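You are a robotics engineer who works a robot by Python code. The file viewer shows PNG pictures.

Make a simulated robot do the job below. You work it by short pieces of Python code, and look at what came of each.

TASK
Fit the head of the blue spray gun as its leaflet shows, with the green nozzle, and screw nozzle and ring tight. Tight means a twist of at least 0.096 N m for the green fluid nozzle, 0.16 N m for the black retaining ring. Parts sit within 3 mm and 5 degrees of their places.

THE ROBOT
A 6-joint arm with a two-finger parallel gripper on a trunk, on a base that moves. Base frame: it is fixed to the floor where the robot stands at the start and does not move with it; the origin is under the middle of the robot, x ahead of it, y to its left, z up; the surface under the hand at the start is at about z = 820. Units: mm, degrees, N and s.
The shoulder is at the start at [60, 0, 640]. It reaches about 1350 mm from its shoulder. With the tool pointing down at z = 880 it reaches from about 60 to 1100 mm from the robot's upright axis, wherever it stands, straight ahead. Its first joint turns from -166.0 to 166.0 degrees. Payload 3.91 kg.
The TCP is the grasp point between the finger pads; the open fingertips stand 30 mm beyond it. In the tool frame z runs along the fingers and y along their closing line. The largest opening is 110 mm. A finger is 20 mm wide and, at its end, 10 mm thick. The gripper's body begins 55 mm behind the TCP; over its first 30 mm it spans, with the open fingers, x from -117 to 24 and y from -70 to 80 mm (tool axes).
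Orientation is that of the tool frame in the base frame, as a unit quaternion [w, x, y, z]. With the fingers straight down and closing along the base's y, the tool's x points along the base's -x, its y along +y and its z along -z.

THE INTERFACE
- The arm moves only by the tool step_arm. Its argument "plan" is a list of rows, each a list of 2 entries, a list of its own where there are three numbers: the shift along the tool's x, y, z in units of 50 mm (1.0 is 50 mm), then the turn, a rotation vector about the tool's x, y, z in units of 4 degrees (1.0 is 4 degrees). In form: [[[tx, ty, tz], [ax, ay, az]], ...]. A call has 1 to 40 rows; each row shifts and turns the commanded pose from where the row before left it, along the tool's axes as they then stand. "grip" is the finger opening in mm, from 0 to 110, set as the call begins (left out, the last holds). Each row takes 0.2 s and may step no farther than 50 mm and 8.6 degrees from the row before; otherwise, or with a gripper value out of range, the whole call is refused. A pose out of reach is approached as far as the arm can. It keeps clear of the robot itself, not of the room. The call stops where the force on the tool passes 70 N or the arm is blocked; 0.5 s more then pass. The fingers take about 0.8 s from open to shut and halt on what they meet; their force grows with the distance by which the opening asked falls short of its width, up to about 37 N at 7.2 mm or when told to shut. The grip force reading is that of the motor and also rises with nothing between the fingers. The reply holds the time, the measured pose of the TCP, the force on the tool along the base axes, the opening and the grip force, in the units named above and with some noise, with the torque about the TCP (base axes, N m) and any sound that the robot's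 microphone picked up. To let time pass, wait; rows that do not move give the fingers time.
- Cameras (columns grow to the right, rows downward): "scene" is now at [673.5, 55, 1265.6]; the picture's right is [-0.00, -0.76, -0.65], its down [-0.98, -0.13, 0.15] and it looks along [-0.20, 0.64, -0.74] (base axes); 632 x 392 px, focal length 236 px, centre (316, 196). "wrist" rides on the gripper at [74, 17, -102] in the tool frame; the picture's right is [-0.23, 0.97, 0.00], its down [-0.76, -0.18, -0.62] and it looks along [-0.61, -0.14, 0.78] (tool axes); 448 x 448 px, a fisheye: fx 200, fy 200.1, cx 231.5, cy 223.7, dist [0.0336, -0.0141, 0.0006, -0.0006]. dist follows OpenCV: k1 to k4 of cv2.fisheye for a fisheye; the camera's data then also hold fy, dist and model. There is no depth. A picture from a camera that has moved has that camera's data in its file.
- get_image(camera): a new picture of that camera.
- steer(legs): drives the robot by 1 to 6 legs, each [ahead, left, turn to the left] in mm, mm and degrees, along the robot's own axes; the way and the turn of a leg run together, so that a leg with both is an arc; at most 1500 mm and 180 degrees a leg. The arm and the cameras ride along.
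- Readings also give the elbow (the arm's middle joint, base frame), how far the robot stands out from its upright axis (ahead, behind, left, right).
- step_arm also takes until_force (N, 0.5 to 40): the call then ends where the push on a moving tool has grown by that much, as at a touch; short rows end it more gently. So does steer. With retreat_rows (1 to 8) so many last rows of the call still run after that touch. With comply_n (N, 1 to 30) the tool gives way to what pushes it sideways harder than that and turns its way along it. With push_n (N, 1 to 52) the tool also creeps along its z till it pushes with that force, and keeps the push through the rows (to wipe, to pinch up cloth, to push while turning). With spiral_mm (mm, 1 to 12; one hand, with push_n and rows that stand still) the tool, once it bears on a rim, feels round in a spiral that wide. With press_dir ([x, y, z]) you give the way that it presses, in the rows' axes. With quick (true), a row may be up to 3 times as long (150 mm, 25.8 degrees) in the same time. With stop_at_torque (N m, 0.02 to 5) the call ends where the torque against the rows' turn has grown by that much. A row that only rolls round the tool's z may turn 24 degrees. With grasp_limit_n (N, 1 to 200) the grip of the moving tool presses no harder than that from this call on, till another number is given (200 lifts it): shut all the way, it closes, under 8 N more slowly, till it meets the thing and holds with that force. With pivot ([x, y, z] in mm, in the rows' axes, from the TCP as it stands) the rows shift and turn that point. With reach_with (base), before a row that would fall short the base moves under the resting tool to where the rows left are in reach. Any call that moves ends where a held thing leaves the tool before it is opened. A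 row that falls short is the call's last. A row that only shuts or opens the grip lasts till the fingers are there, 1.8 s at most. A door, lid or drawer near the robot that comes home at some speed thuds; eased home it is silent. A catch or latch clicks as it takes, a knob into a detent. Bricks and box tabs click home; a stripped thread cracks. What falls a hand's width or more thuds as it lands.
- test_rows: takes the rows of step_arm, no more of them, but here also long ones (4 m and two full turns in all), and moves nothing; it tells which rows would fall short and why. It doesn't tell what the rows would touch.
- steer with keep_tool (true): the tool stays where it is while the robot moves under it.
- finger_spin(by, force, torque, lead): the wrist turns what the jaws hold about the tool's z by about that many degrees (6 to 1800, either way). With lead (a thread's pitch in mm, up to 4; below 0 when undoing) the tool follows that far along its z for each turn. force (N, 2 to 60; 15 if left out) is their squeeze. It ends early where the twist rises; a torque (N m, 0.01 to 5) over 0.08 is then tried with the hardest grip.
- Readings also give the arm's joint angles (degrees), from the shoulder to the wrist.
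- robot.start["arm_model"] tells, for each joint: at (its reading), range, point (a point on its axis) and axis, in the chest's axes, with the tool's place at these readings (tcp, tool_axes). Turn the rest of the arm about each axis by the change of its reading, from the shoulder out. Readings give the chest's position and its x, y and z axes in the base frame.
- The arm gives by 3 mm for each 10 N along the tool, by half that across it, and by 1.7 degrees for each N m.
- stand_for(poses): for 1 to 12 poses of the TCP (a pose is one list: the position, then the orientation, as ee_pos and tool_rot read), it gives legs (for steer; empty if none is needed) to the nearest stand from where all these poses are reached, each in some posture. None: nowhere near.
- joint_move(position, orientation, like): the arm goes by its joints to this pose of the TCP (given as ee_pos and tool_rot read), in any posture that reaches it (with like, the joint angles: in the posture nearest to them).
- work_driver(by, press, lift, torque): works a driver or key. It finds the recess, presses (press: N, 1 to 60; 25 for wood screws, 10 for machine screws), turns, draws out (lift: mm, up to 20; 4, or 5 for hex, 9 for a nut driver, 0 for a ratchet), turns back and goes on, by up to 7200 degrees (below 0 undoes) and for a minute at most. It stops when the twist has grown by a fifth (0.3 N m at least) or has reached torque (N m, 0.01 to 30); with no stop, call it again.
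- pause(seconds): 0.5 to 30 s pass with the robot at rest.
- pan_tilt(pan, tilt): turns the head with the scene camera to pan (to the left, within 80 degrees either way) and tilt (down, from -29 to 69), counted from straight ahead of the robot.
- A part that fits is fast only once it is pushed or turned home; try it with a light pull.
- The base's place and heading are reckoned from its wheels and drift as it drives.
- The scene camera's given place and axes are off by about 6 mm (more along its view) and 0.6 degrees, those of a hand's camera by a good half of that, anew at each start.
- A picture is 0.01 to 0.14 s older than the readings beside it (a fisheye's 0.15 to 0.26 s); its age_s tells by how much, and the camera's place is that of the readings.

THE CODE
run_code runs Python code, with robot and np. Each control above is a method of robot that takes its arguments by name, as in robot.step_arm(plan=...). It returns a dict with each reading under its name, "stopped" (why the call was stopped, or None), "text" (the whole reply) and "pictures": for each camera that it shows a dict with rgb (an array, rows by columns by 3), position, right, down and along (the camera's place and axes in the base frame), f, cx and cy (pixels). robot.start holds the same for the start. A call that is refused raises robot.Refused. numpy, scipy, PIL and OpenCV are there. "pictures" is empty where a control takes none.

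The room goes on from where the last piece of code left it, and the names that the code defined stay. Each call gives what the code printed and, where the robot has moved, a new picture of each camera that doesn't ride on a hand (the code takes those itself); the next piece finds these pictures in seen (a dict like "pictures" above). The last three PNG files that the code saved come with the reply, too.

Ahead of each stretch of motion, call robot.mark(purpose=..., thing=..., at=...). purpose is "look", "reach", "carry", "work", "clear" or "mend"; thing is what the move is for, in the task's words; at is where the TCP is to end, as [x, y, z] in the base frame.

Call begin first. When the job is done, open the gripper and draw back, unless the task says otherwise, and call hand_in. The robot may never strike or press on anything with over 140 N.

Request:
begin()

```text
The code runs in /workdir/runs/start0.
clock: 0.0
ee_pos: [582.6, -8.9, 1210.6]
tool_rot: [-0.001, 0.0, 1.0, 0.001]
ft_force: [0.0, 0.9, 0.3]
moment: [-0.01, 0.0, -0.07]
grip_width: 109.9
gripper_force: 0.0
joint angles: [1.1, -4.3, 0.0, 79.7, 0.0, 104.5, -1.1]
elbow: [64.3, 1.4, 1236.6]
robot x, y, heading: [-1.7, -0.9, -0.1]
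stands out: [703.0, 305.0, 305.0, 305.0]
chest position: [61.2, 0.7, 639.5]
chest axes: [[1.0, 0.0, -0.0026], [0.0, 1.0, 0.0], [0.0026, 0.0, 1.0]]
head pan, tilt: [40.8, 11.3]
at 0 s; pictures: scene
```

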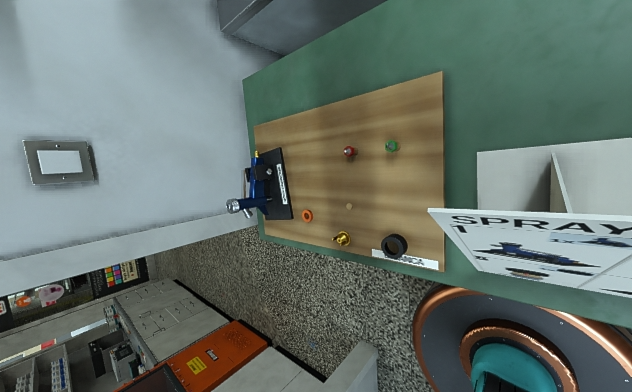

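```python
import numpy as np, cv2
from PIL import Image
print(robot.start.keys())
print(robot.start['arm_model'])
print(robot.start['text'])
def save(p,name,scale=2):
    im=Image.fromarray(p['rgb']); im=im.resize((im.width*scale,im.height*scale),Image.LANCZOS); im.save(name)
r=robot.get_image(camera='scene'); print(r.keys()); 
s0=r['pictures']['scene']; print({k:v for k,v in s0.items() if k!='rgb'})
r=robot.get_image(camera='wrist'); w0=r['pictures']['wrist']; print({k:v for k,v in w0.items() if k!='rgb'})
save(s0,'s0.png',3); save(w0,'w0.png',3)
```

```text
dict_keys(['stopped', 'text', 'clock', 'ee_pos', 'tool_rot', 'ft_force', 'moment', 'grip_width', 'gripper_force', 'joint angles', 'elbow', 'robot x, y, heading', 'stands out', 'chest position', 'chest axes', 'head pan, tilt', 'pictures', 'arm_model'])
{'at': [1.06, -4.31, 0.0, 79.67, 0.0, 104.55, -1.06], 'range': [[-164.0, 164.0], [-84.0, 118.0], [0.0, 0.0], [2.0, 147.0], [-164.0, 164.0], [-115.0, 115.0], [-172.0, 172.0]], 'point': [[-1.3, 0.0, -149.3], [-1.6, 0.0, 0.7], [-15.5, 0.3, 178.0], [-1.6, 0.0, 595.3], [155.8, -2.9, 684.7], [515.6, -9.5, 779.6], [515.8, -9.6, 709.6]], 'axis': [[0.0026, 0.0, -1.0], [0.0184, 0.9998, 0.0], [0.0, 0.0, 0.0], [0.0184, 0.9998, 0.0], [0.9667, -0.0178, 0.2552], [0.0185, 0.9998, 0.0], [0.0042, -0.0001, -1.0]], 'slides': [False, False, False, False, False, False, False], 'tcp': [516.4, -9.6, 574.6], 'tool_axes': [[-1.0, 0.0, -0.0042], [0.0, 1.0, -0.0001], [0.0042, -0.0001, -1.0]]}
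clock: 0.0
ee_pos: [582.6, -8.9, 1210.6]
tool_rot: [-0.001, 0.0, 1.0, 0.001]
ft_force: [0.0, 0.9, 0.3]
moment: [-0.01, 0.0, -0.07]
grip_width: 109.9
gripper_force: 0.0
joint angles: [1.1, -4.3, 0.0, 79.7, 0.0, 104.5, -1.1]
elbow: [64.3, 1.4, 1236.6]
robot x, y, heading: [-1.7, -0.9, -0.1]
stands out: [703.0, 305.0, 305.0, 305.0]
chest position: [61.2, 0.7, 639.5]
chest axes: [[1.0, 0.0, -0.0026], [0.0, 1.0, 0.0], [0.0026, 0.0, 1.0]]
head pan, tilt: [40.8, 11.3]
dict_keys(['stopped', 'text', 'taken', 'pictures'])
{'position': array([ 673.5,   55. , 1265.6]), 'right': array([-6.000e-04, -7.571e-01, -6.533e-01]), 'down': array([-0.9806, -0.1275,  0.1486]), 'along': array([-0.1958,  0.6407, -0.7424]), 'f': 235.8, 'cx': 316.0, 'cy': 196.0, 'age_s': 0.04}
{'position': array([ 508.3,    7.1, 1311.8]), 'right': array([0.2276, 0.9737, 0.002 ]), 'down': array([ 0.7616, -0.1793,  0.6228]), 'along': array([ 0.6068, -0.1402, -0.7824]), 'f': 200.0, 'cx': 231.5, 'cy': 223.7, 'fy': 200.1, 'dist': array([ 0.0336, -0.0141,  0.0006, -0.0006]), 'model': 'fisheye', 'age_s': 0.193}
at 0 s; pictures: s0.png, w0.png
```

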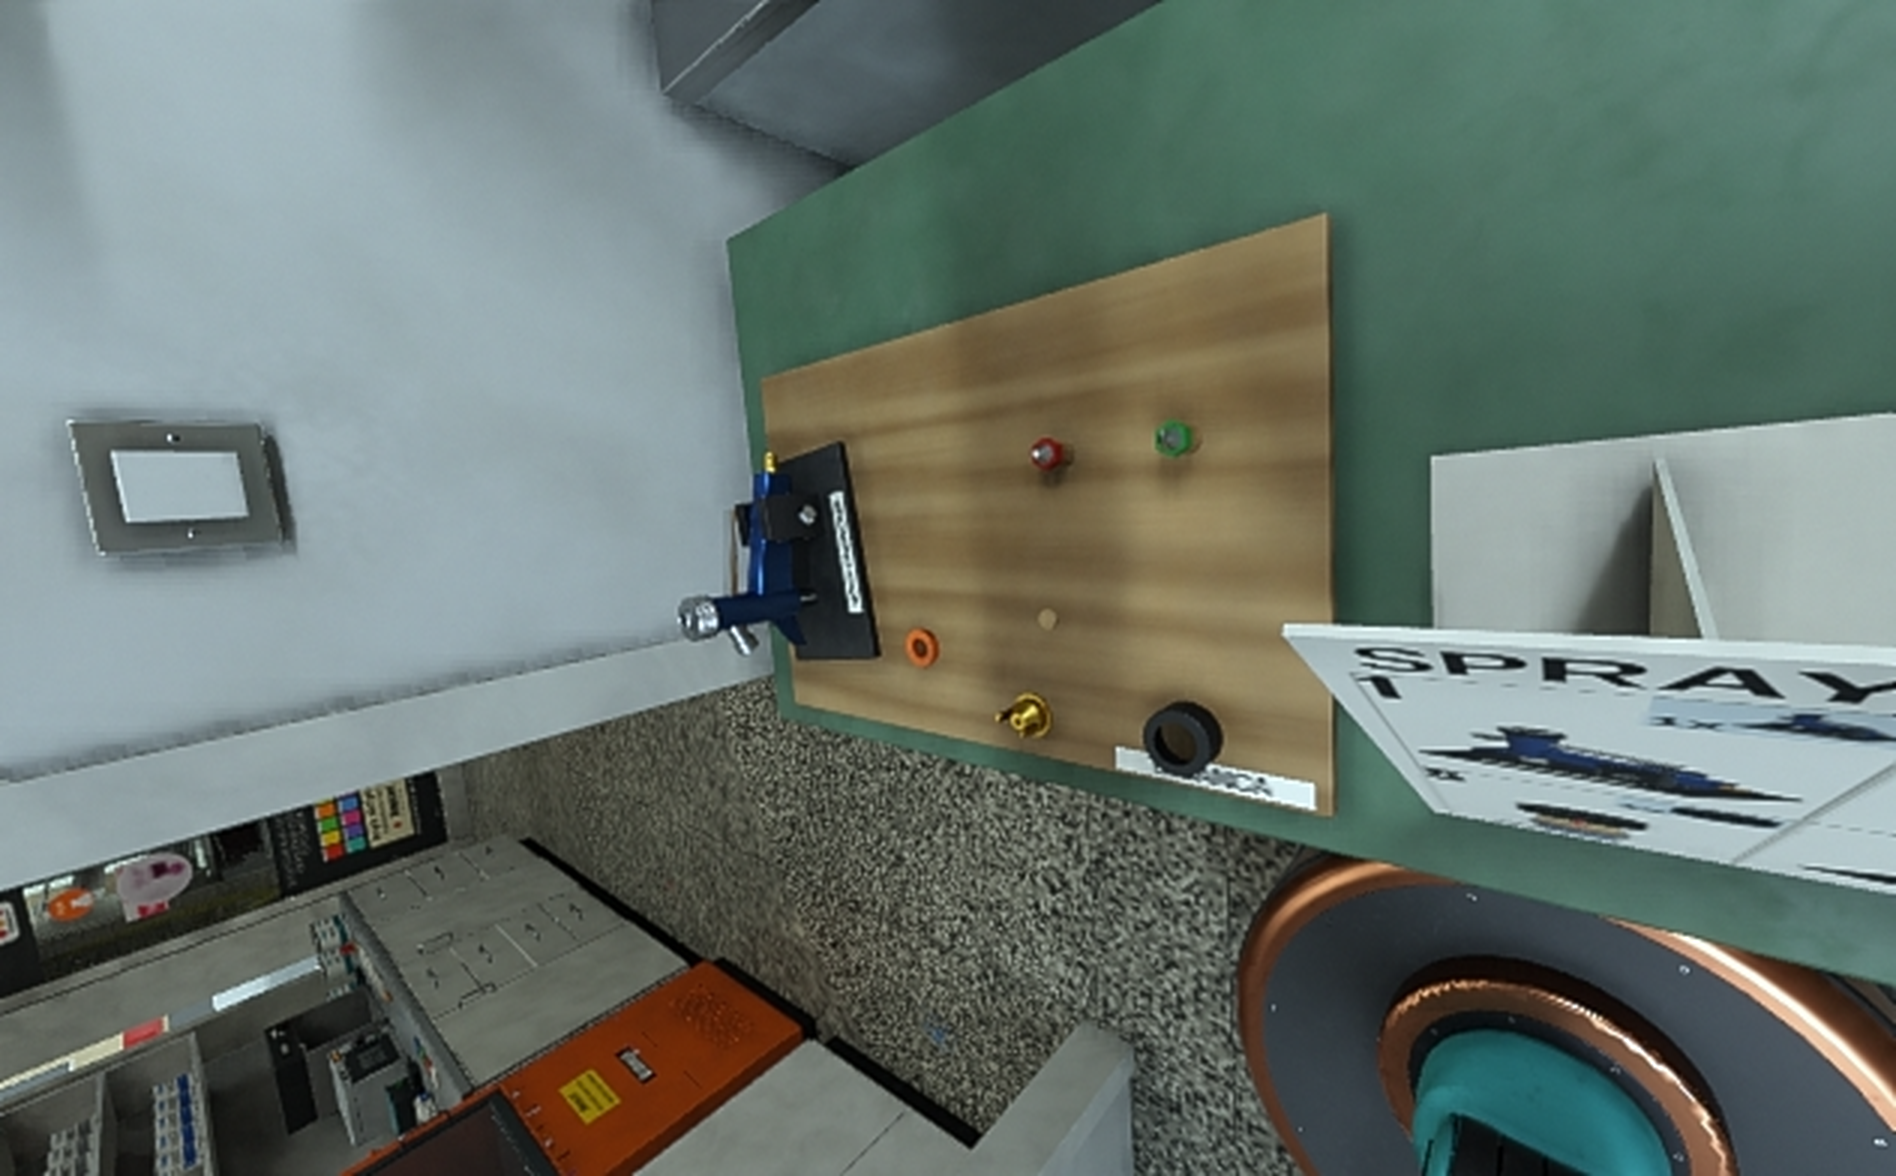

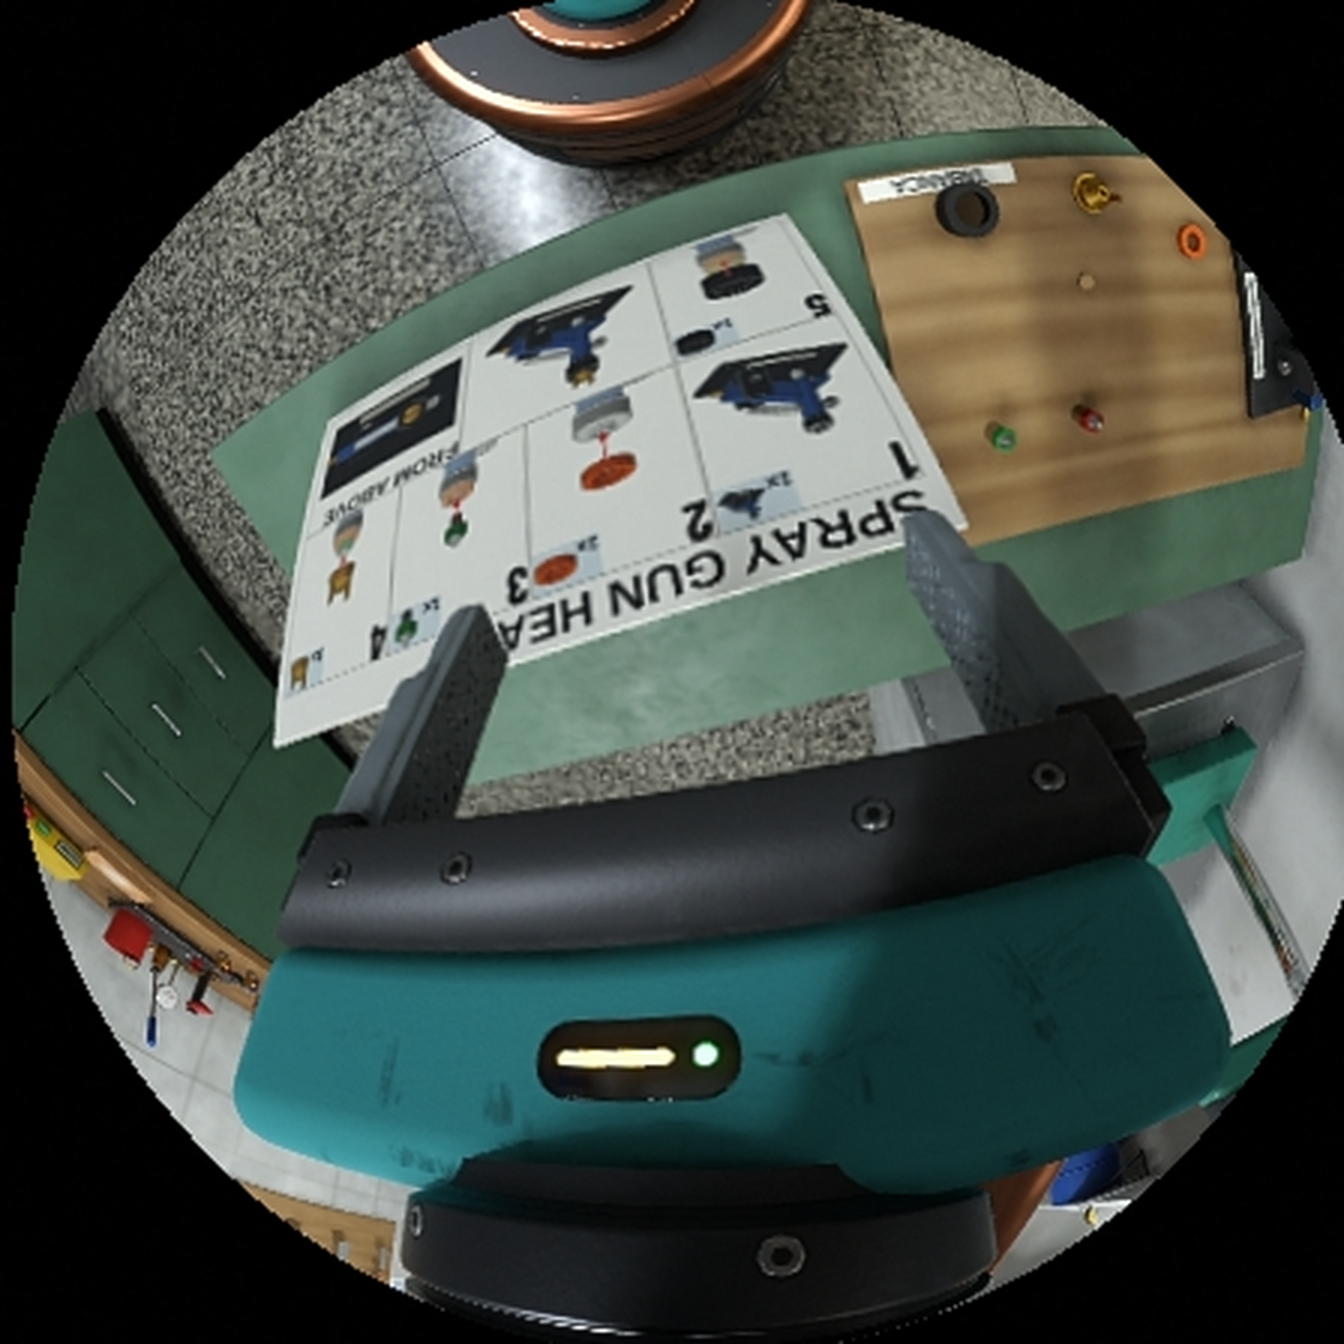

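```python
from scipy.spatial.transform import Rotation as Rot
def grab(cam,n=4):
    ps=[robot.get_image(camera=cam)['pictures'][cam] for _ in range(n)]
    p=dict(ps[-1]); p['rgb']=np.clip(np.mean([q['rgb'].astype(float) for q in ps],0)+.5,0,255).astype(np.uint8)
    for k in ['position','right','down','along']: p[k]=np.mean([q[k] for q in ps],0)
    return p
def camR(p): return np.array([p['right'],p['down'],p['along']]).T
def ray(p,u,v):
    if p.get('model')=='fisheye':
        x=(u-p['cx'])/p['f']; y=(v-p['cy'])/p['fy']; td=np.hypot(x,y); th=td; k=p['dist']
        for _ in range(20): th=td/(1+k[0]*th**2+k[1]*th**4+k[2]*th**6+k[3]*th**8)
        d=np.array([x/td*np.sin(th),y/td*np.sin(th),np.cos(th)])
    else:
        d=np.array([(u-p['cx'])/p['f'],(v-p['cy'])/p['f'],1.]); d/=np.linalg.norm(d)
    return camR(p)@d
def proj(p,P):
    P=np.asarray(P,float); c=(P-p['position'])@camR(p)
    if p.get('model')=='fisheye':
        r=np.hypot(c[...,0],c[...,1])+1e-12; th=np.arctan2(r,c[...,2]); k=p['dist']
        td=th*(1+k[0]*th**2+k[1]*th**4+k[2]*th**6+k[3]*th**8)
        return np.stack([p['cx']+p['f']*td*c[...,0]/r,p['cy']+p['fy']*td*c[...,1]/r],-1)
    return np.stack([p['cx']+p['f']*c[...,0]/c[...,2],p['cy']+p['f']*c[...,1]/c[...,2]],-1)
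def onz(p,u,v,z):
    d=ray(p,u,v); return p['position']+d*(z-p['position'][2])/d[2]
def tri(obs):
    A=np.zeros((3,3));b=np.zeros(3)
    for p,u,v in obs:
        d=ray(p,u,v); M=np.eye(3)-np.outer(d,d); A+=M;b+=M@p['position']
    X=np.linalg.solve(A,b)
    return X,[float(np.linalg.norm(np.cross(X-p['position'],ray(p,u,v)))) for p,u,v in obs]
w0=grab('wrist',8); s0=grab('scene',8)
# leaflet corners in wrist picture
cs=[(968/3,527/3),(275/3,745/3),(328/3,418/3),(785/3,213/3)]
ds=[ray(w0,u-.33,v-.33) for u,v in cs]
# parallelogram: a0 d0 + a2 d2 = a1 d1 + a3 d3
a=np.linalg.solve(np.array([ds[1],-ds[2],ds[3]]).T,ds[0]); P=[ds[0],ds[1]*a[0],ds[2]*a[1],ds[3]*a[2]]
sc=(825-w0['position'][2])/P[3][2]; P=[w0['position']+sc*x for x in P]; print(np.round(P))
W,H=1800,int(1800*np.linalg.norm(P[3]-P[0])/np.linalg.norm(P[1]-P[0]))
uu,vv=np.meshgrid(np.linspace(0,1,W),np.linspace(0,1,H))
G=P[0]+uu[...,None]*(P[1]-P[0])+vv[...,None]*(P[3]-P[0])
m=proj(w0,G).astype(np.float32)
Image.fromarray(cv2.remap(w0['rgb'],m[...,0],m[...,1],cv2.INTER_LANCZOS4)).save('leaf.png')
leafP=P
for n,a,b in [('green',(1173,438),(1003,437)),('red',(1046,454),(1091,419)),('orange',(921,647),(1192,241)),('cap',(1027,716),(1094,192)),('ring',(1178,738),(968,210)),('peg',(1047,618),(1086,281)),('bc',(1333,815),(845,181)),('bc2',(762,379),(1302,465))]:
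    print(n,tri([(s0,a[0]/3-.33,a[1]/3-.33),(w0,b[0]/3-.33,b[1]/3-.33)]))
```

```text
[[ 634.  101. 1083.]
 [ 680. -312. 1085.]
 [ 529. -332.  827.]
 [ 483.   81.  825.]]
green (array([679.43223264, 230.96359716, 855.61735559]), [2.755713463739393, 2.7557088645842827])
red (array([669.55571717, 316.35888397, 860.25989951]), [2.5554069046256993, 2.5554072832712214])
orange (array([509.15531944, 446.29595725, 845.23091398]), [1.9819960718335365, 1.9820259691472162])
cap (array([475.20370408, 338.35058302, 844.08455826]), [2.116208593428091, 2.1162038304296984])
ring (array([493.49392732, 217.63618461, 850.92712547]), [2.910652462920273, 2.9106395925230113])
peg (array([552.58973682, 325.14692448, 840.25600912]), [2.362151148484333, 2.3621493161778577])
bc (array([463.49330707, 131.31441017, 831.50932606]), [1.876608119564905, 1.8765743990503352])
bc2 (array([738.14915056, 652.95818139, 845.93958013]), [1.641149277656498, 1.6409975991495693])
at 0 s; pictures: leaf.png
```

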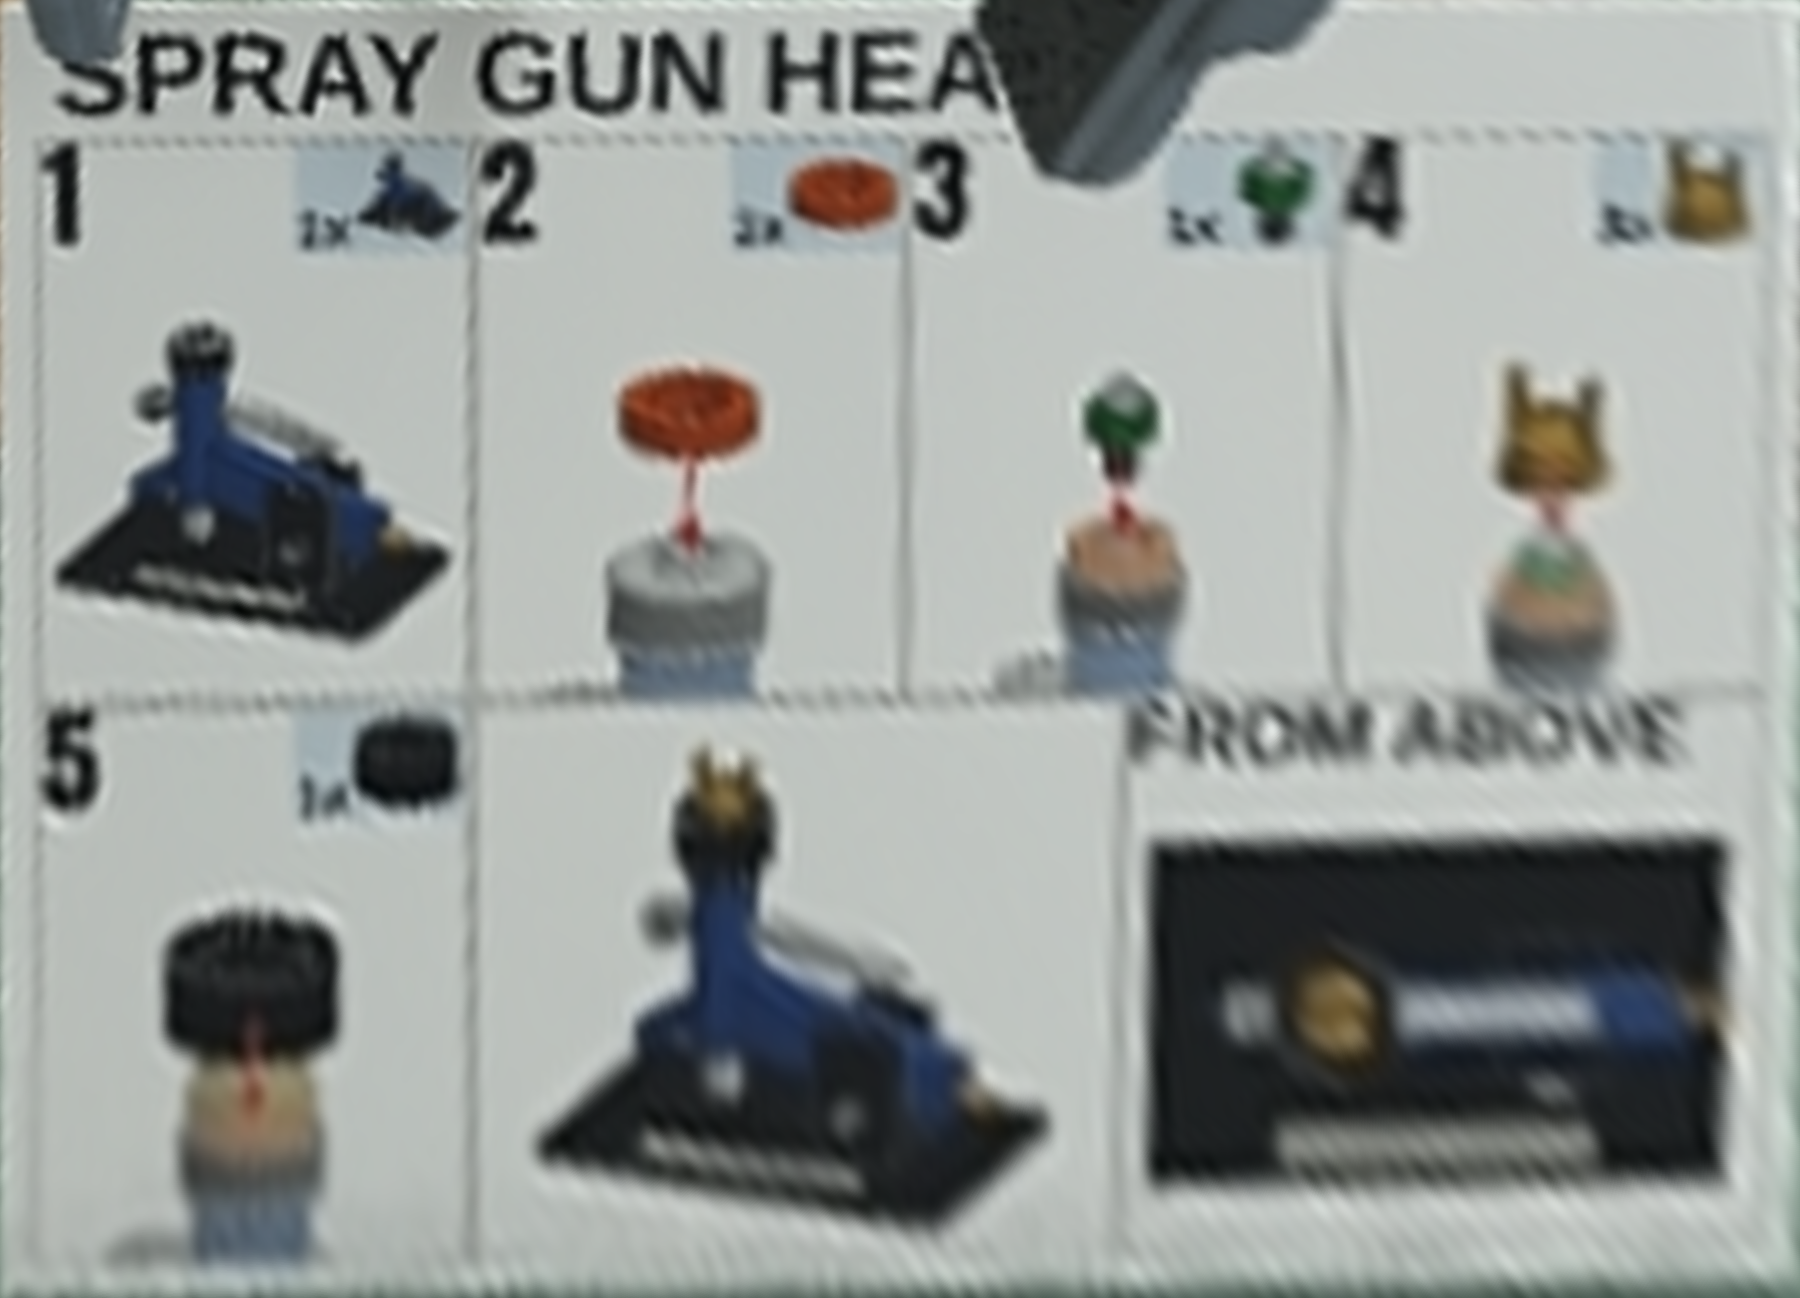

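```python
from PIL import ImageDraw
def crop(p,u0,v0,u1,v1,s=8,name=None,pts=None,grid=10,lines=None):
    u0,v0,u1,v1=map(int,(u0,v0,u1,v1))
    im=Image.fromarray(p['rgb']).crop((u0,v0,u1,v1)).resize(((u1-u0)*s,(v1-v0)*s),Image.BICUBIC)
    d=ImageDraw.Draw(im)
    T=lambda u,v:((u-u0+.5)*s,(v-v0+.5)*s)
    if grid:
        for u in range((u0//grid+1)*grid,u1,grid):
            x=T(u,0)[0]; d.line([(x,0),(x,8)],fill=(255,255,0)); d.text((x+2,8),str(u),fill=(255,255,0))
        for v in range((v0//grid+1)*grid,v1,grid):
            y=T(0,v)[1]; d.line([(0,y),(8,y)],fill=(255,255,0)); d.text((10,y-5),str(v),fill=(255,255,0))
    if pts is not None:
        for u,v in pts:
            x,y=T(u,v); d.ellipse([x-1.5,y-1.5,x+1.5,y+1.5],fill=(255,0,255))
    if lines is not None:
        for L in lines: d.line([T(u,v) for u,v in L],fill=(255,0,255))
    if name: im.save(name)
    return im
crop(s0,215,135,325,235,12,'a.png'); crop(s0,320,130,420,270,10,'b.png')
for n,(u,v) in dict(p1=(842,442),p2=(878,656),p3=(797,657),tablewall1=(727,239),tablewall2=(779,716),b1=(1326,212),b2=(1333,815),b3=(762,379),b4=(795,702)).items():
    print(n,onz(s0,u/3-.33,v/3-.33,828).round())
for z in (900,930,960,990): print(onz(s0,697/3,617/3,z).round())
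```

```text
p1 [679. 562. 828.]
p2 [483. 520. 828.]
p3 [458. 644. 828.]
tablewall1 [881. 729. 828.]
tablewall2 [382. 681. 828.]
b1 [796. 169. 828.]
b2 [461. 134. 828.]
b3 [742. 681. 828.]
b4 [406. 651. 828.]
[503. 710. 900.]
[517. 656. 930.]
[531. 603. 960.]
[545. 549. 990.]
at 0 s; pictures: a.png, b.png
```

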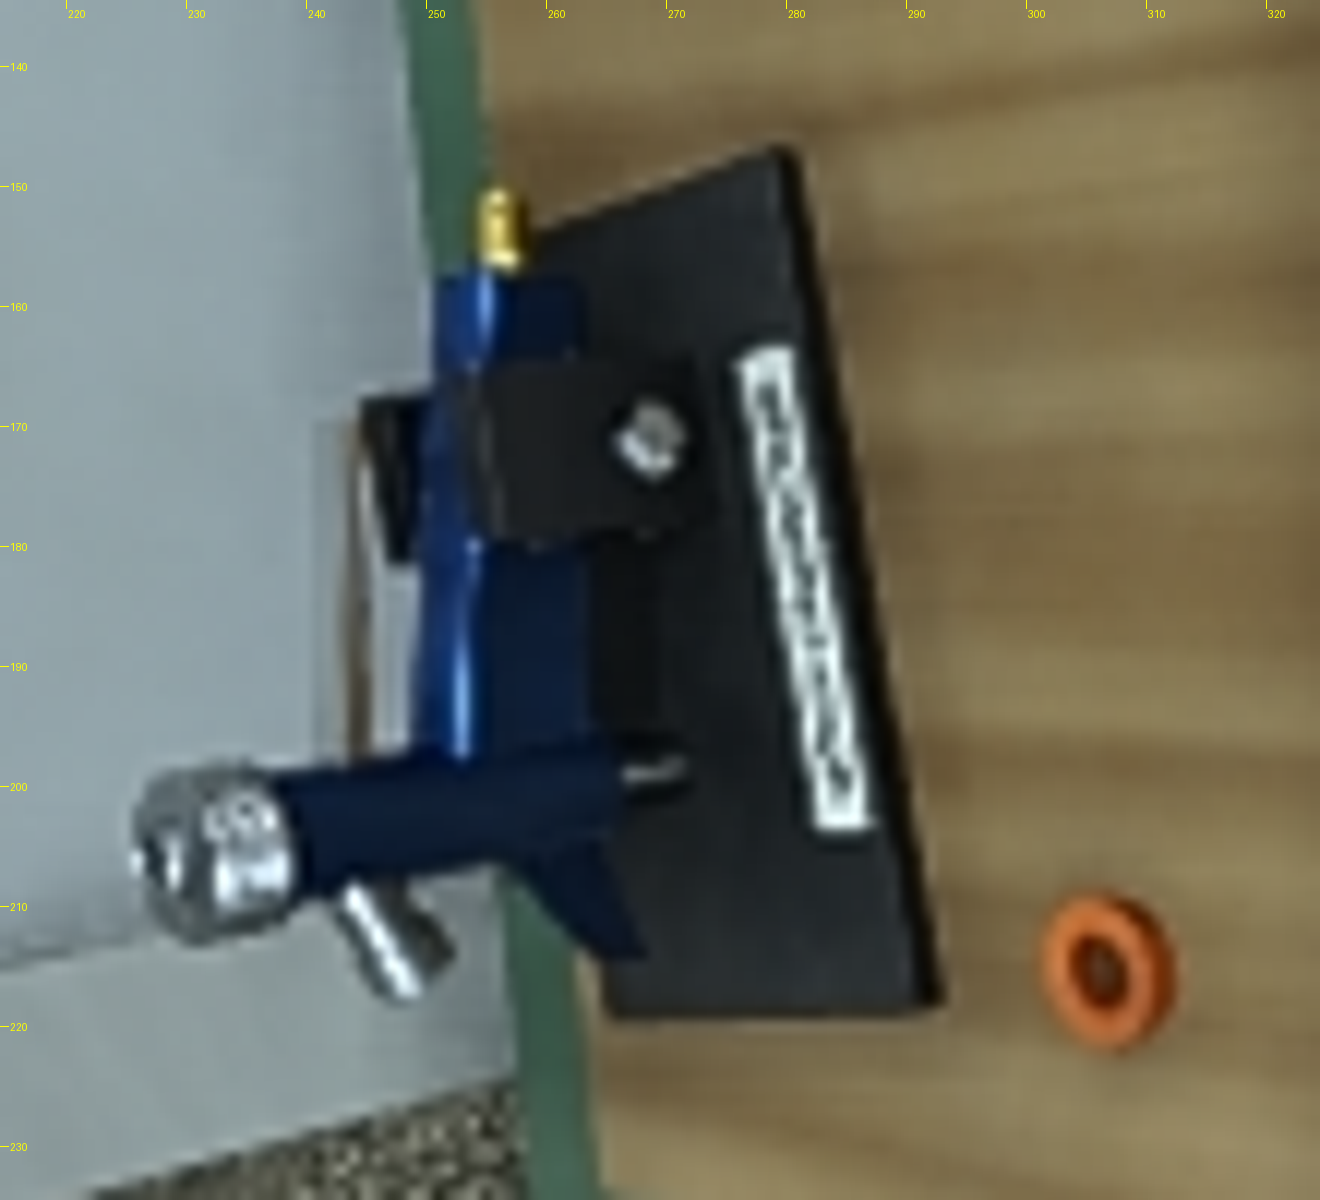

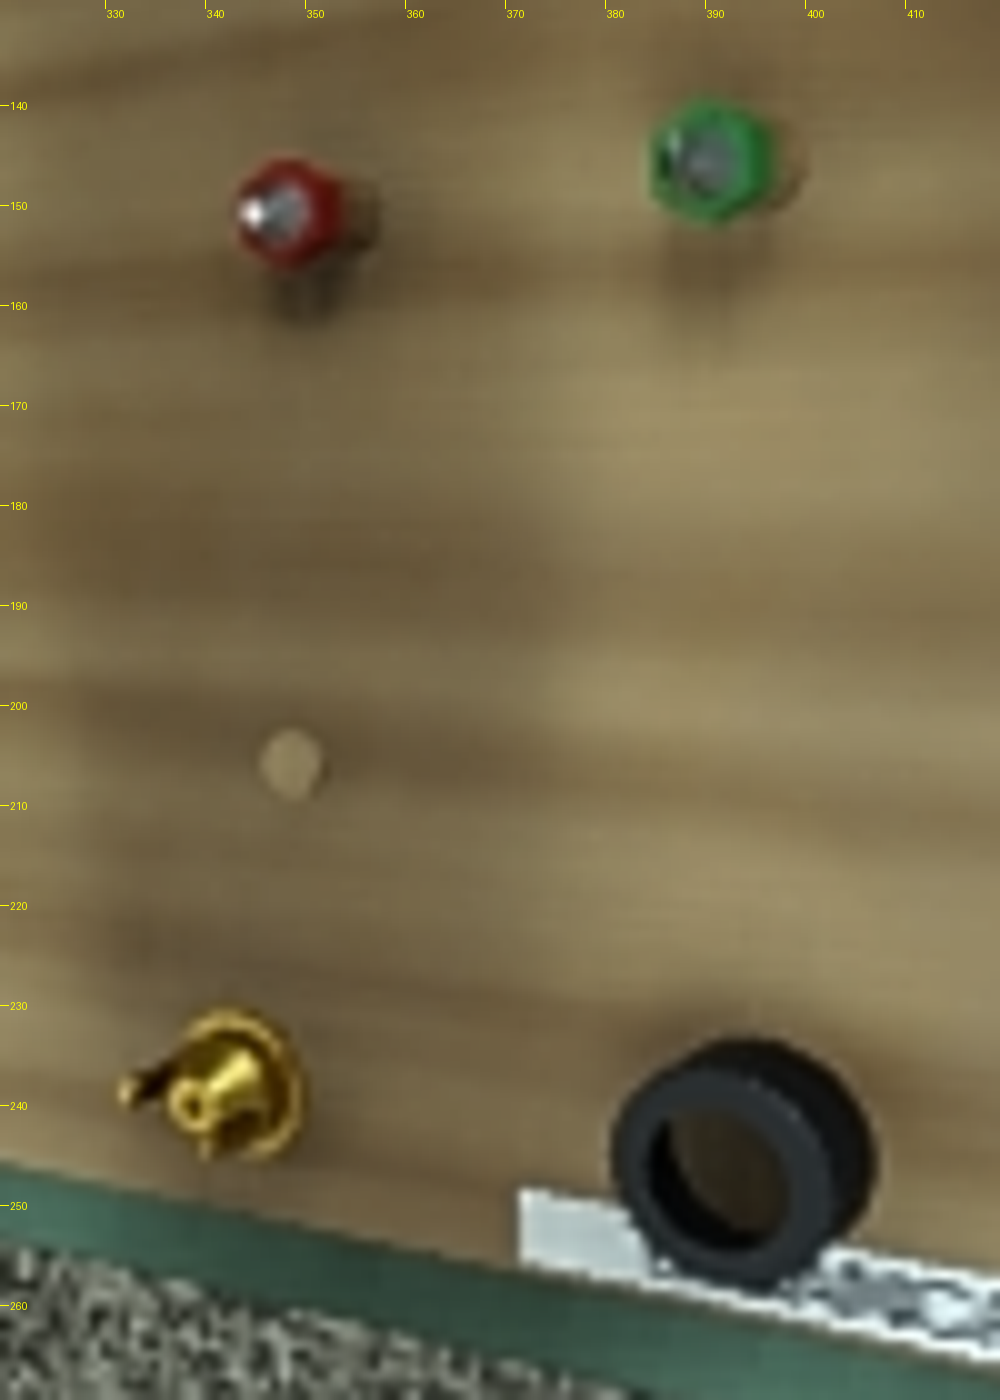

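```python
def q2R(q): return Rot.from_quat([q[1],q[2],q[3],q[0]]).as_matrix()
def Rdown(yaw): return Rot.from_euler('z',yaw,degrees=True).as_matrix()@np.diag([-1.,1,-1])
def yawof(R): return np.degrees(np.arctan2(-R[0,1],R[1,1]))
last=robot.start
def show(r):
    global last; last=r
    R=q2R(r['tool_rot'])
    print('t',r['clock'],'pos',r['ee_pos'],'yaw %.1f'%yawof(R),'zax',R[:,2].round(3),'F',r['ft_force'],'M',r['moment'],'w',r['grip_width'],'gf',r['gripper_force'],'stop',r['stopped'])
    for l in r['text'].split('\n'):
        if l.split(':')[0] not in ('clock','ee_pos','tool_rot','ft_force','moment','grip_width','gripper_force','elbow','robot x, y, heading','stands out','chest position','chest axes','head pan, tilt'): print('  ',l[:400])
    return r
def rows_for(wps,p0=None,R0=None,step=35,rstep=7):
    # wps: list of (pos,yaw); smooth path through waypoints
    p0=np.array(last['ee_pos'],float) if p0 is None else np.array(p0,float); R0=q2R(last['tool_rot']) if R0 is None else R0
    Ps=[p0]+[np.array(w[0],float) for w in wps]; Rs=[R0]+[Rdown(w[1]) if np.isscalar(w[1]) else w[1] for w in wps]
    rv=[Rot.from_matrix(Rs[i].T@Rs[i+1]).as_rotvec() for i in range(len(wps))]
    L=np.array([max(np.linalg.norm(Ps[i+1]-Ps[i])/step,np.degrees(np.linalg.norm(rv[i]))/rstep,1e-6) for i in range(len(wps))])
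    C=np.r_[0,np.cumsum(L)]; n=int(np.ceil(C[-1]))+1
    w=np.ones(n); w[0]=w[-1]=.5; S=np.cumsum(w)/w.sum()*C[-1]
    rows=[];p,R=p0,R0
    for s in S:
        i=min(np.searchsorted(C,s-1e-9)-1,len(L)-1); i=max(i,0); a=(s-C[i])/L[i]
        pn=Ps[i]+a*(Ps[i+1]-Ps[i]); Rn=Rs[i]@Rot.from_rotvec(rv[i]*a).as_matrix()
        rows.append([list(R.T@(pn-p)/50),list(np.degrees(Rot.from_matrix(R.T@Rn).as_rotvec())/4)]); p,R=pn,Rn
    return [[[float(x) for x in a],[float(x) for x in b]] for a,b in rows]
Z=[[0,0,0],[0,0,0]]
def go(wps,step=35,rstep=7,still=0,**kw):
    return show(robot.step_arm(plan=rows_for(wps,step=step,rstep=rstep)+[Z]*still,**kw))
V={}
def snap(n,k=4):
    V[n]=dict(s=grab('scene',k),w=grab('wrist',k),p=np.array(last['ee_pos']),R=q2R(last['tool_rot']),g=last['grip_width'],r=last)
    return V[n]
V[0]=dict(s=s0,w=w0,p=np.array(last['ee_pos']),R=q2R(last['tool_rot']),g=109.9,r=last)
robot.mark(purpose='look',thing='parts of the spray gun head',at=last['ee_pos'])
show(robot.pan_tilt(pan=-5,tilt=28))
snap(1)
robot.mark(purpose='reach',thing='orange ring',at=[509,435,1010])
go([([509,435,1010],0)],grip=60)
v=snap(2); save(V[1]['s'],'c.png',2); save(v['s'],'a.png',3); save(v['w'],'b.png',3)
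for i in (0,1,2):
    v=V[i]; print(v['R'].T@(v['s']['position']-v['p']),(v['R'].T@camR(v['s'])).round(3).tolist(), v['R'].T@(v['w']['position']-v['p']))
```

```text
t 1.5 pos [582.8, -9.0, 1210.6] yaw -0.0 zax [-0.002  0.002 -1.   ] F [0.3, -0.5, -0.3] M [0.0, -0.03, 0.02] w 109.9 gf 0.1 stop None
   joint angles: [1.1, -4.3, 0.0, 79.6, 0.0, 104.6, -1.1]
t 5.9 pos [509.2, 435.6, 1009.8] yaw -0.0 zax [-0.004  0.002 -1.   ] F [-0.1, 0.6, -0.1] M [0.0, -0.03, 0.02] w 60.1 gf 0.1 stop None
   joint angles: [-44.2, 2.6, 0.0, 93.5, 0.0, 83.9, 44.2]
   joints allow a turn about the tool's z of: [120.0, -210.0]
[-90.78994622  64.01005378 -55.05377989] [[-0.001, 0.981, 0.194], [-0.758, -0.127, 0.639], [0.652, -0.147, 0.744]] [  74.502219     16.202219   -101.01899556]
[-62.13225774  -8.93225774 -33.94226452] [[0.0, 0.883, 0.469], [-0.996, 0.042, -0.079], [-0.089, -0.467, 0.88]] [  74.402219     16.302219   -101.01899556]
[-61.36187229  -9.03093615 -34.66385468] [[0.0, 0.884, 0.468], [-0.996, 0.042, -0.08], [-0.09, -0.466, 0.88]] [  74.01174914   15.20587457 -102.77457063]
at 6 s; pictures: scene, c.png, a.png, b.png
```

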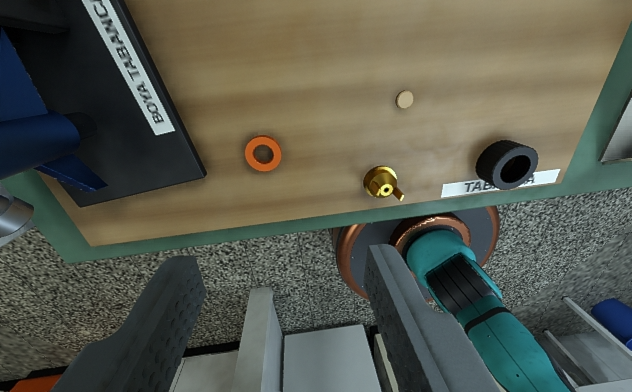

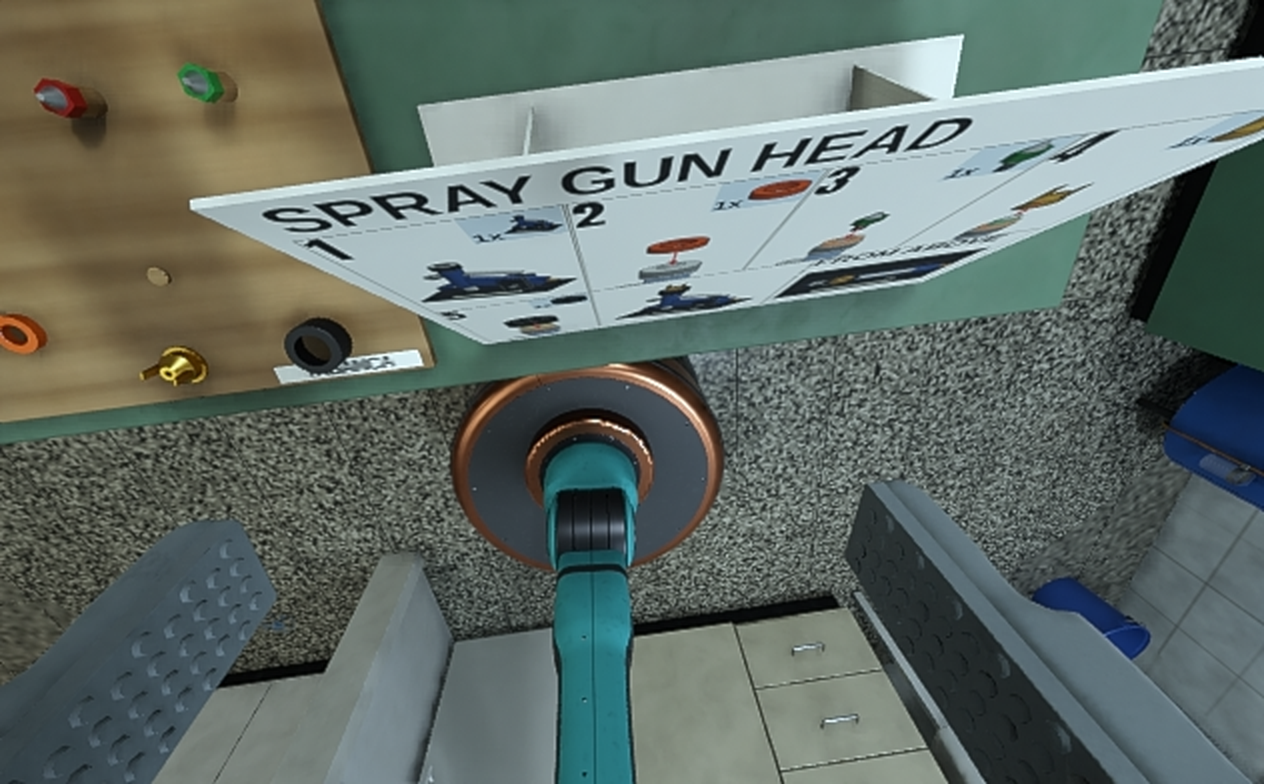

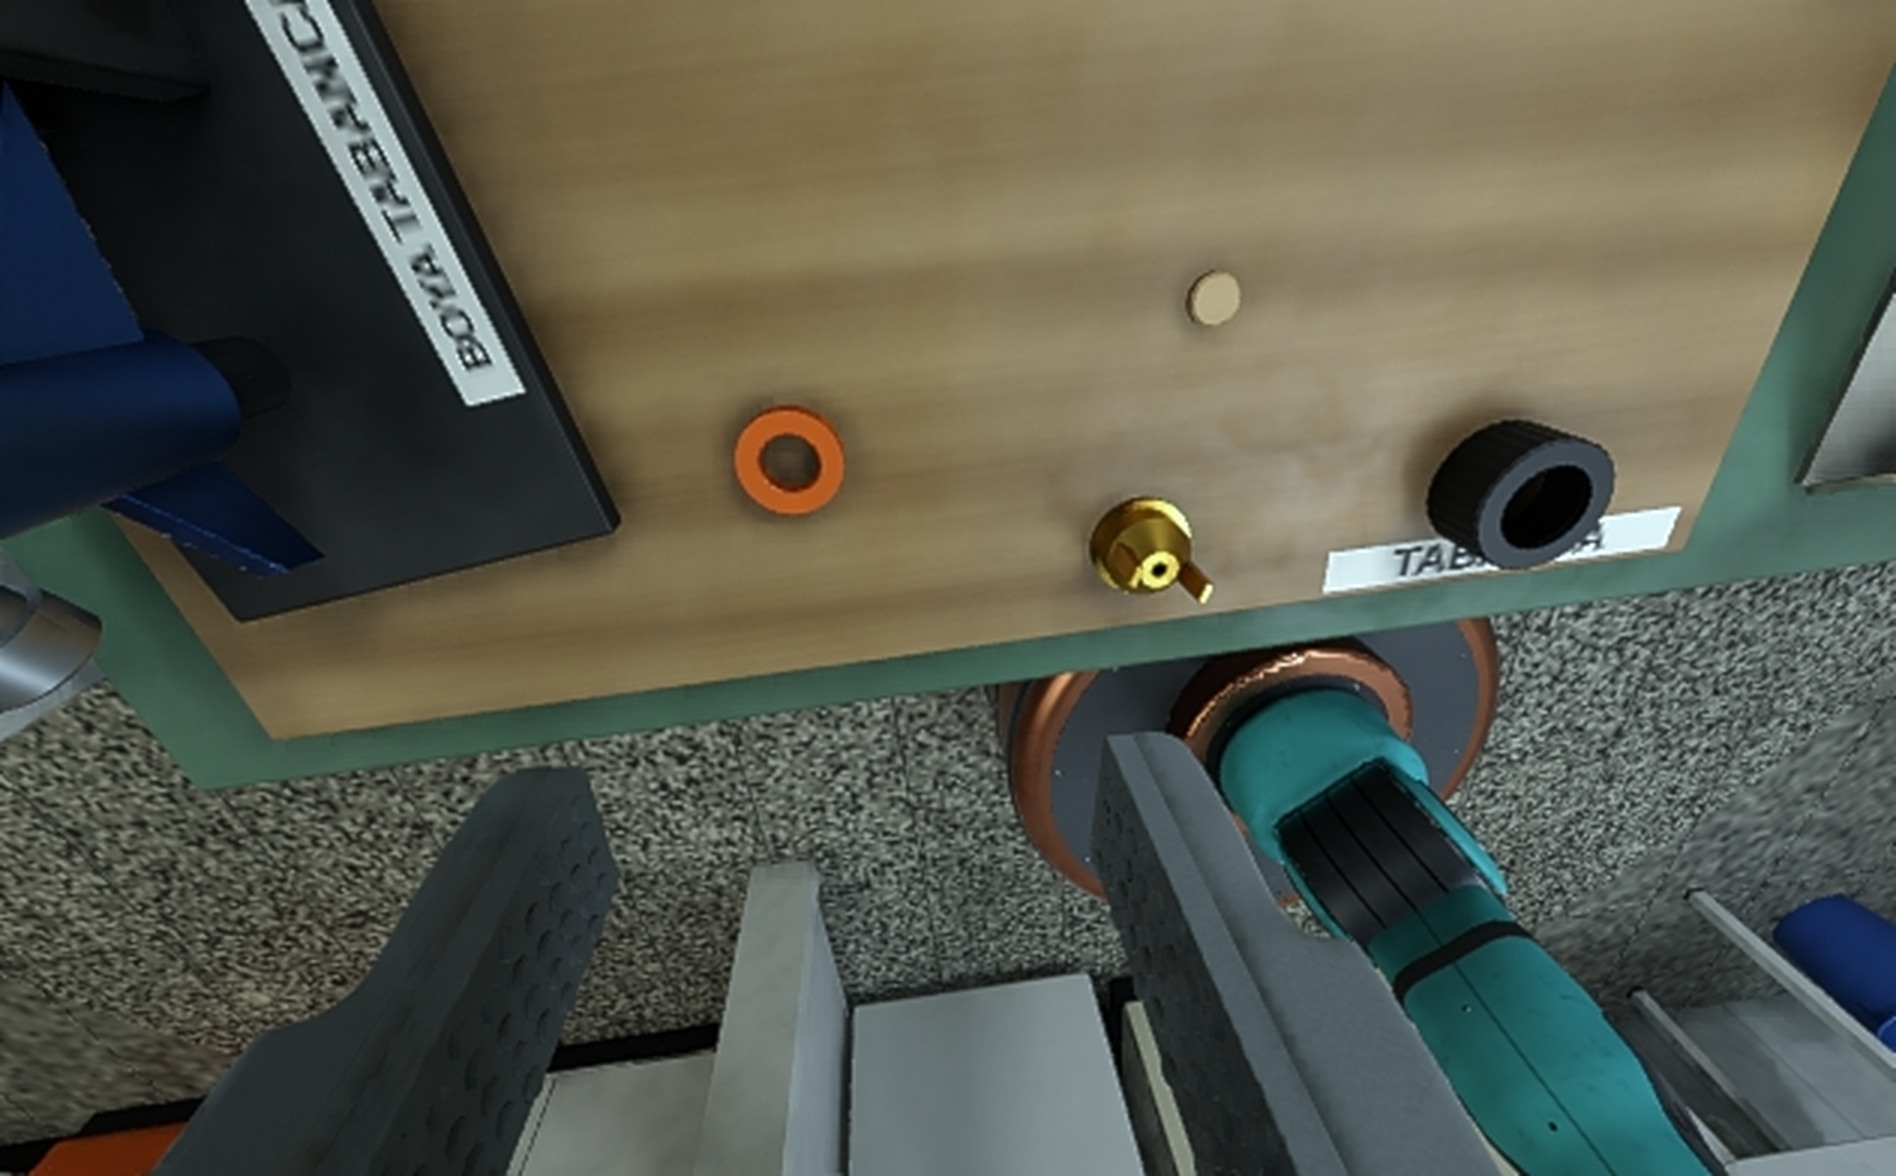

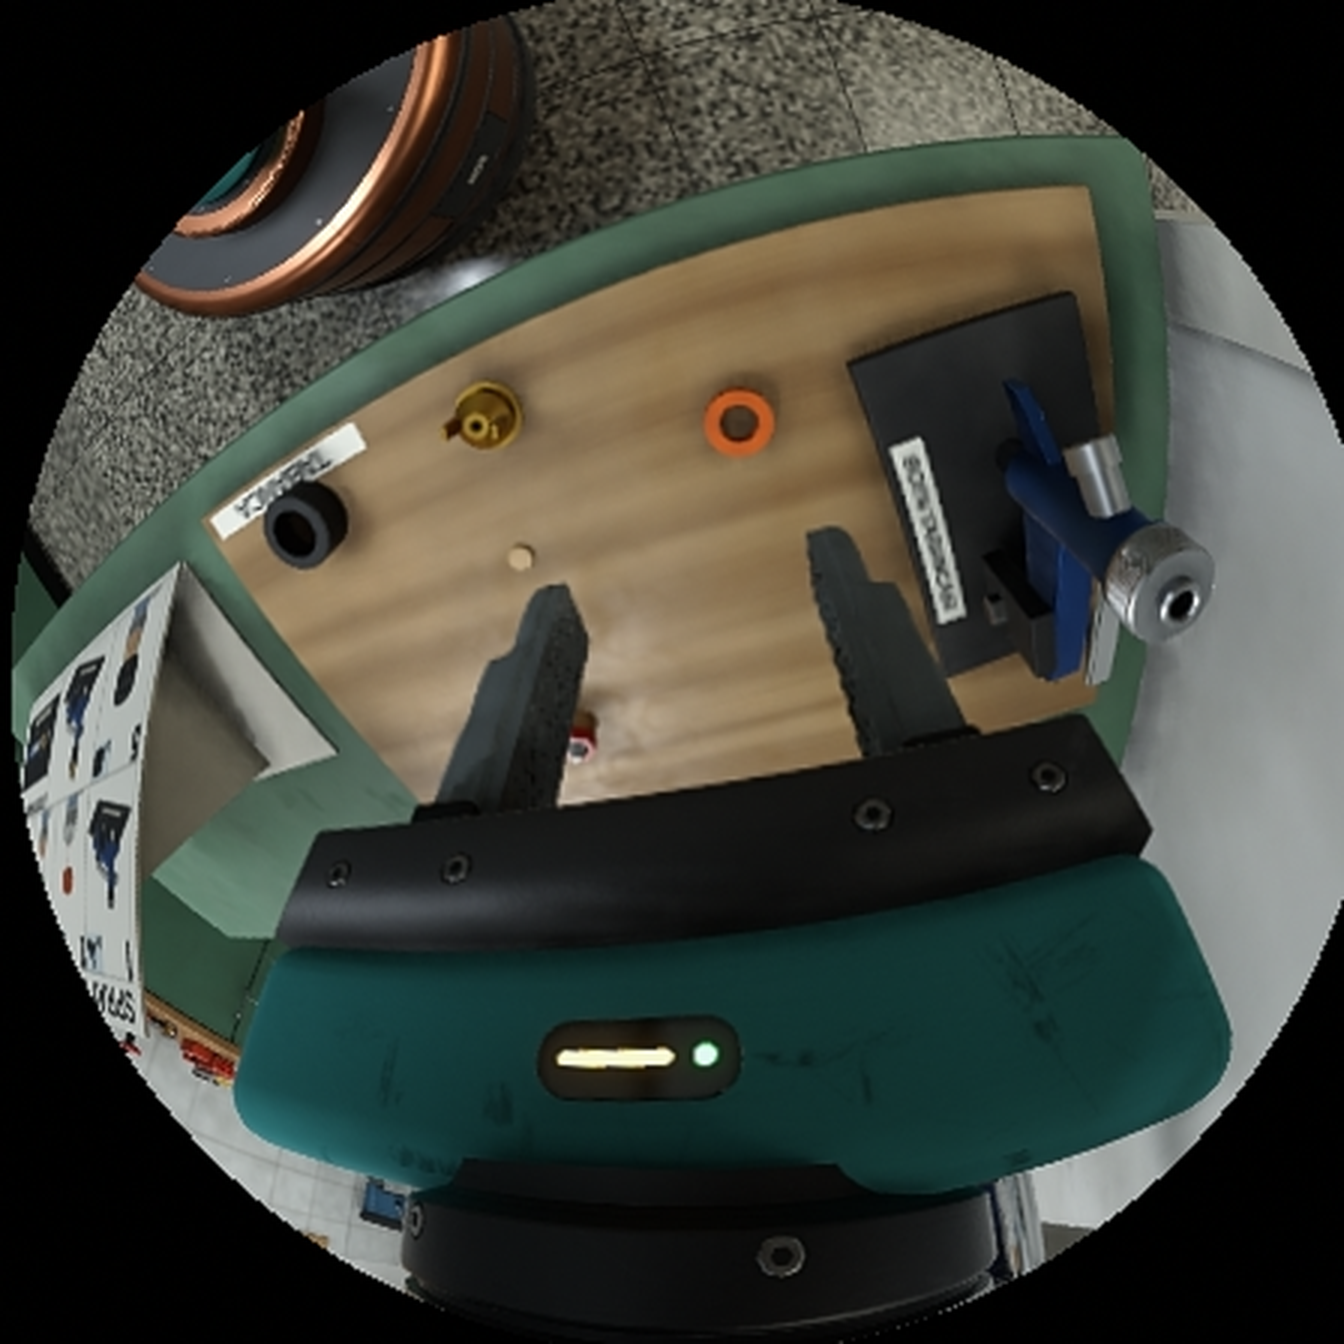

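```python
f3=lambda u,v:((u+.5)/3-.5,(v+.5)/3-.5); f2=lambda u,v:((u+.5)/2-.5,(v+.5)/2-.5)
OB={
'b_fr':[(0,'s',f3(1333,815)),(0,'w',f3(845,181)),(1,'s',f2(434,366)),(2,'s',f3(1683,549)),(2,'w',f3(204,519))],
'b_fl':[(0,'s',f3(795,702)),(2,'s',f3(275,740)),(2,'w',f3(1088,185))],
't_fl':[(0,'s',f3(779,716)),(2,'s',f3(200,790)),(2,'w',f3(1140,140))],
'pl1':[(0,'s',f3(874,656)),(2,'s',f3(612,532)),(2,'w',f3(848,364))],
'pl2':[(0,'s',f3(797,657)),(2,'s',f3(238,622)),(2,'w',f3(1075,293))],
'lab1':[(0,'s',(287,203.5)),(2,'s',f3(525,393)),(2,'w',f3(889,445))],
'lab2':[(0,'s',(282.7,203.7)),(2,'s',f3(468,406)),(2,'w',f3(920,436))],
'or':[(0,'s',(305.8,215.3)),(0,'w',f3(1192,241)),(2,'s',f3(790,462)),(2,'w',f3(740,423))],
'peg':[(0,'s',(348.7,205.9)),(0,'w',f3(1086,281)),(1,'s',f2(157,276)),(2,'s',f3(1216,298)),(2,'w',f3(520,557))],
'tl1':[(0,'s',f3(1115,746)),(0,'w',f3(1016,181)),(1,'s',f2(274,367)),(2,'s',f3(1328,551)),(2,'w',f3(367,449))],
'tl2':[(0,'s',f3(1315,783)),(0,'w',f3(862,203)),(1,'s',f2(419,350)),(2,'s',f3(1682,506)),(2,'w',f3(225,539))],
'gun':[(0,'s',(228.5,206)),(2,'w',f3(1184,602))],
'captop':[(0,'s',(338.8,240)),(2,'s',f3(1158,569)),(2,'w',f3(476,425))],
'wall':[(0,'s',f3(400,702)),(2,'w',f3(1260,352))],
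}
for n,o in OB.items():
    X,e=tri([(V[i][c],*uv) for i,c,uv in o]); print(n,X.round(1),np.round(e,1))
# wall end vertical edges: intersect azimuths
def vert(a,b):
    (p,uv),(q,uv2)=a,b; d1=ray(p,*uv)[:2]; d2=ray(q,*uv2)[:2]
    t=np.linalg.solve(np.array([d1,-d2]).T,q['position'][:2]-p['position'][:2]); return p['position'][:2]+t[0]*d1
print(vert((s0,f3(400,702)),(V[2]['w'],f3(1260,352))), vert((s0,f3(400,783)),(V[2]['w'],f3(1200,222))))
print(onz(s0,*f3(850,165),0), onz(V[2]['w'],*f3(1160,212),0))
crop(V[2]['w'],320,110,420,240,10,'a.png')
crop(V[2]['s'],230,120,420,220,8,'b.png')
```

```text
b_fr [462.4 131.6 831.2] [1.6 2.5 2.2 3.4 3.1]
b_fl [411.8 639.2 836.9] [0.5 0.8 1.2]
t_fl [381.6 685.6 825.5] [1.1 0.7 1.5]
pl1 [489.7 505.8 847.7] [1.  1.5 0.6]
pl2 [465.5 619.6 847.2] [1.5 1.6 0.9]
lab1 [529.5 519.2 848.7] [1.  0.9 0.7]
lab2 [526.8 533.8 850.8] [0.6 0.6 0.6]
or [508.  453.5 840.8] [2.2 4.4 2.6 1.7]
peg [550.8 329.  835.2] [1.8 3.6 1.5 3.3 2.3]
tl1 [467.4 271.  832.9] [2.1 2.7 2.4 4.  3.7]
tl2 [480.1 141.7 832.2] [2.5 3.8 3.  3.8 3.4]
gun [539.1 577.6 986.1] [1.9 1.9]
captop [474.1 342.7 855.7] [1.1 2.5 2.2]
wall [ 490.4  472.9 1150.8] [70.2 70.2]
[483.68020743 706.42119715] [425.09440521 693.48948699]
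[1343.94899403 1462.6088583     0.        ] [ 381.27964396 1397.83875847    0.        ]
at 6 s; pictures: a.png, b.png
```

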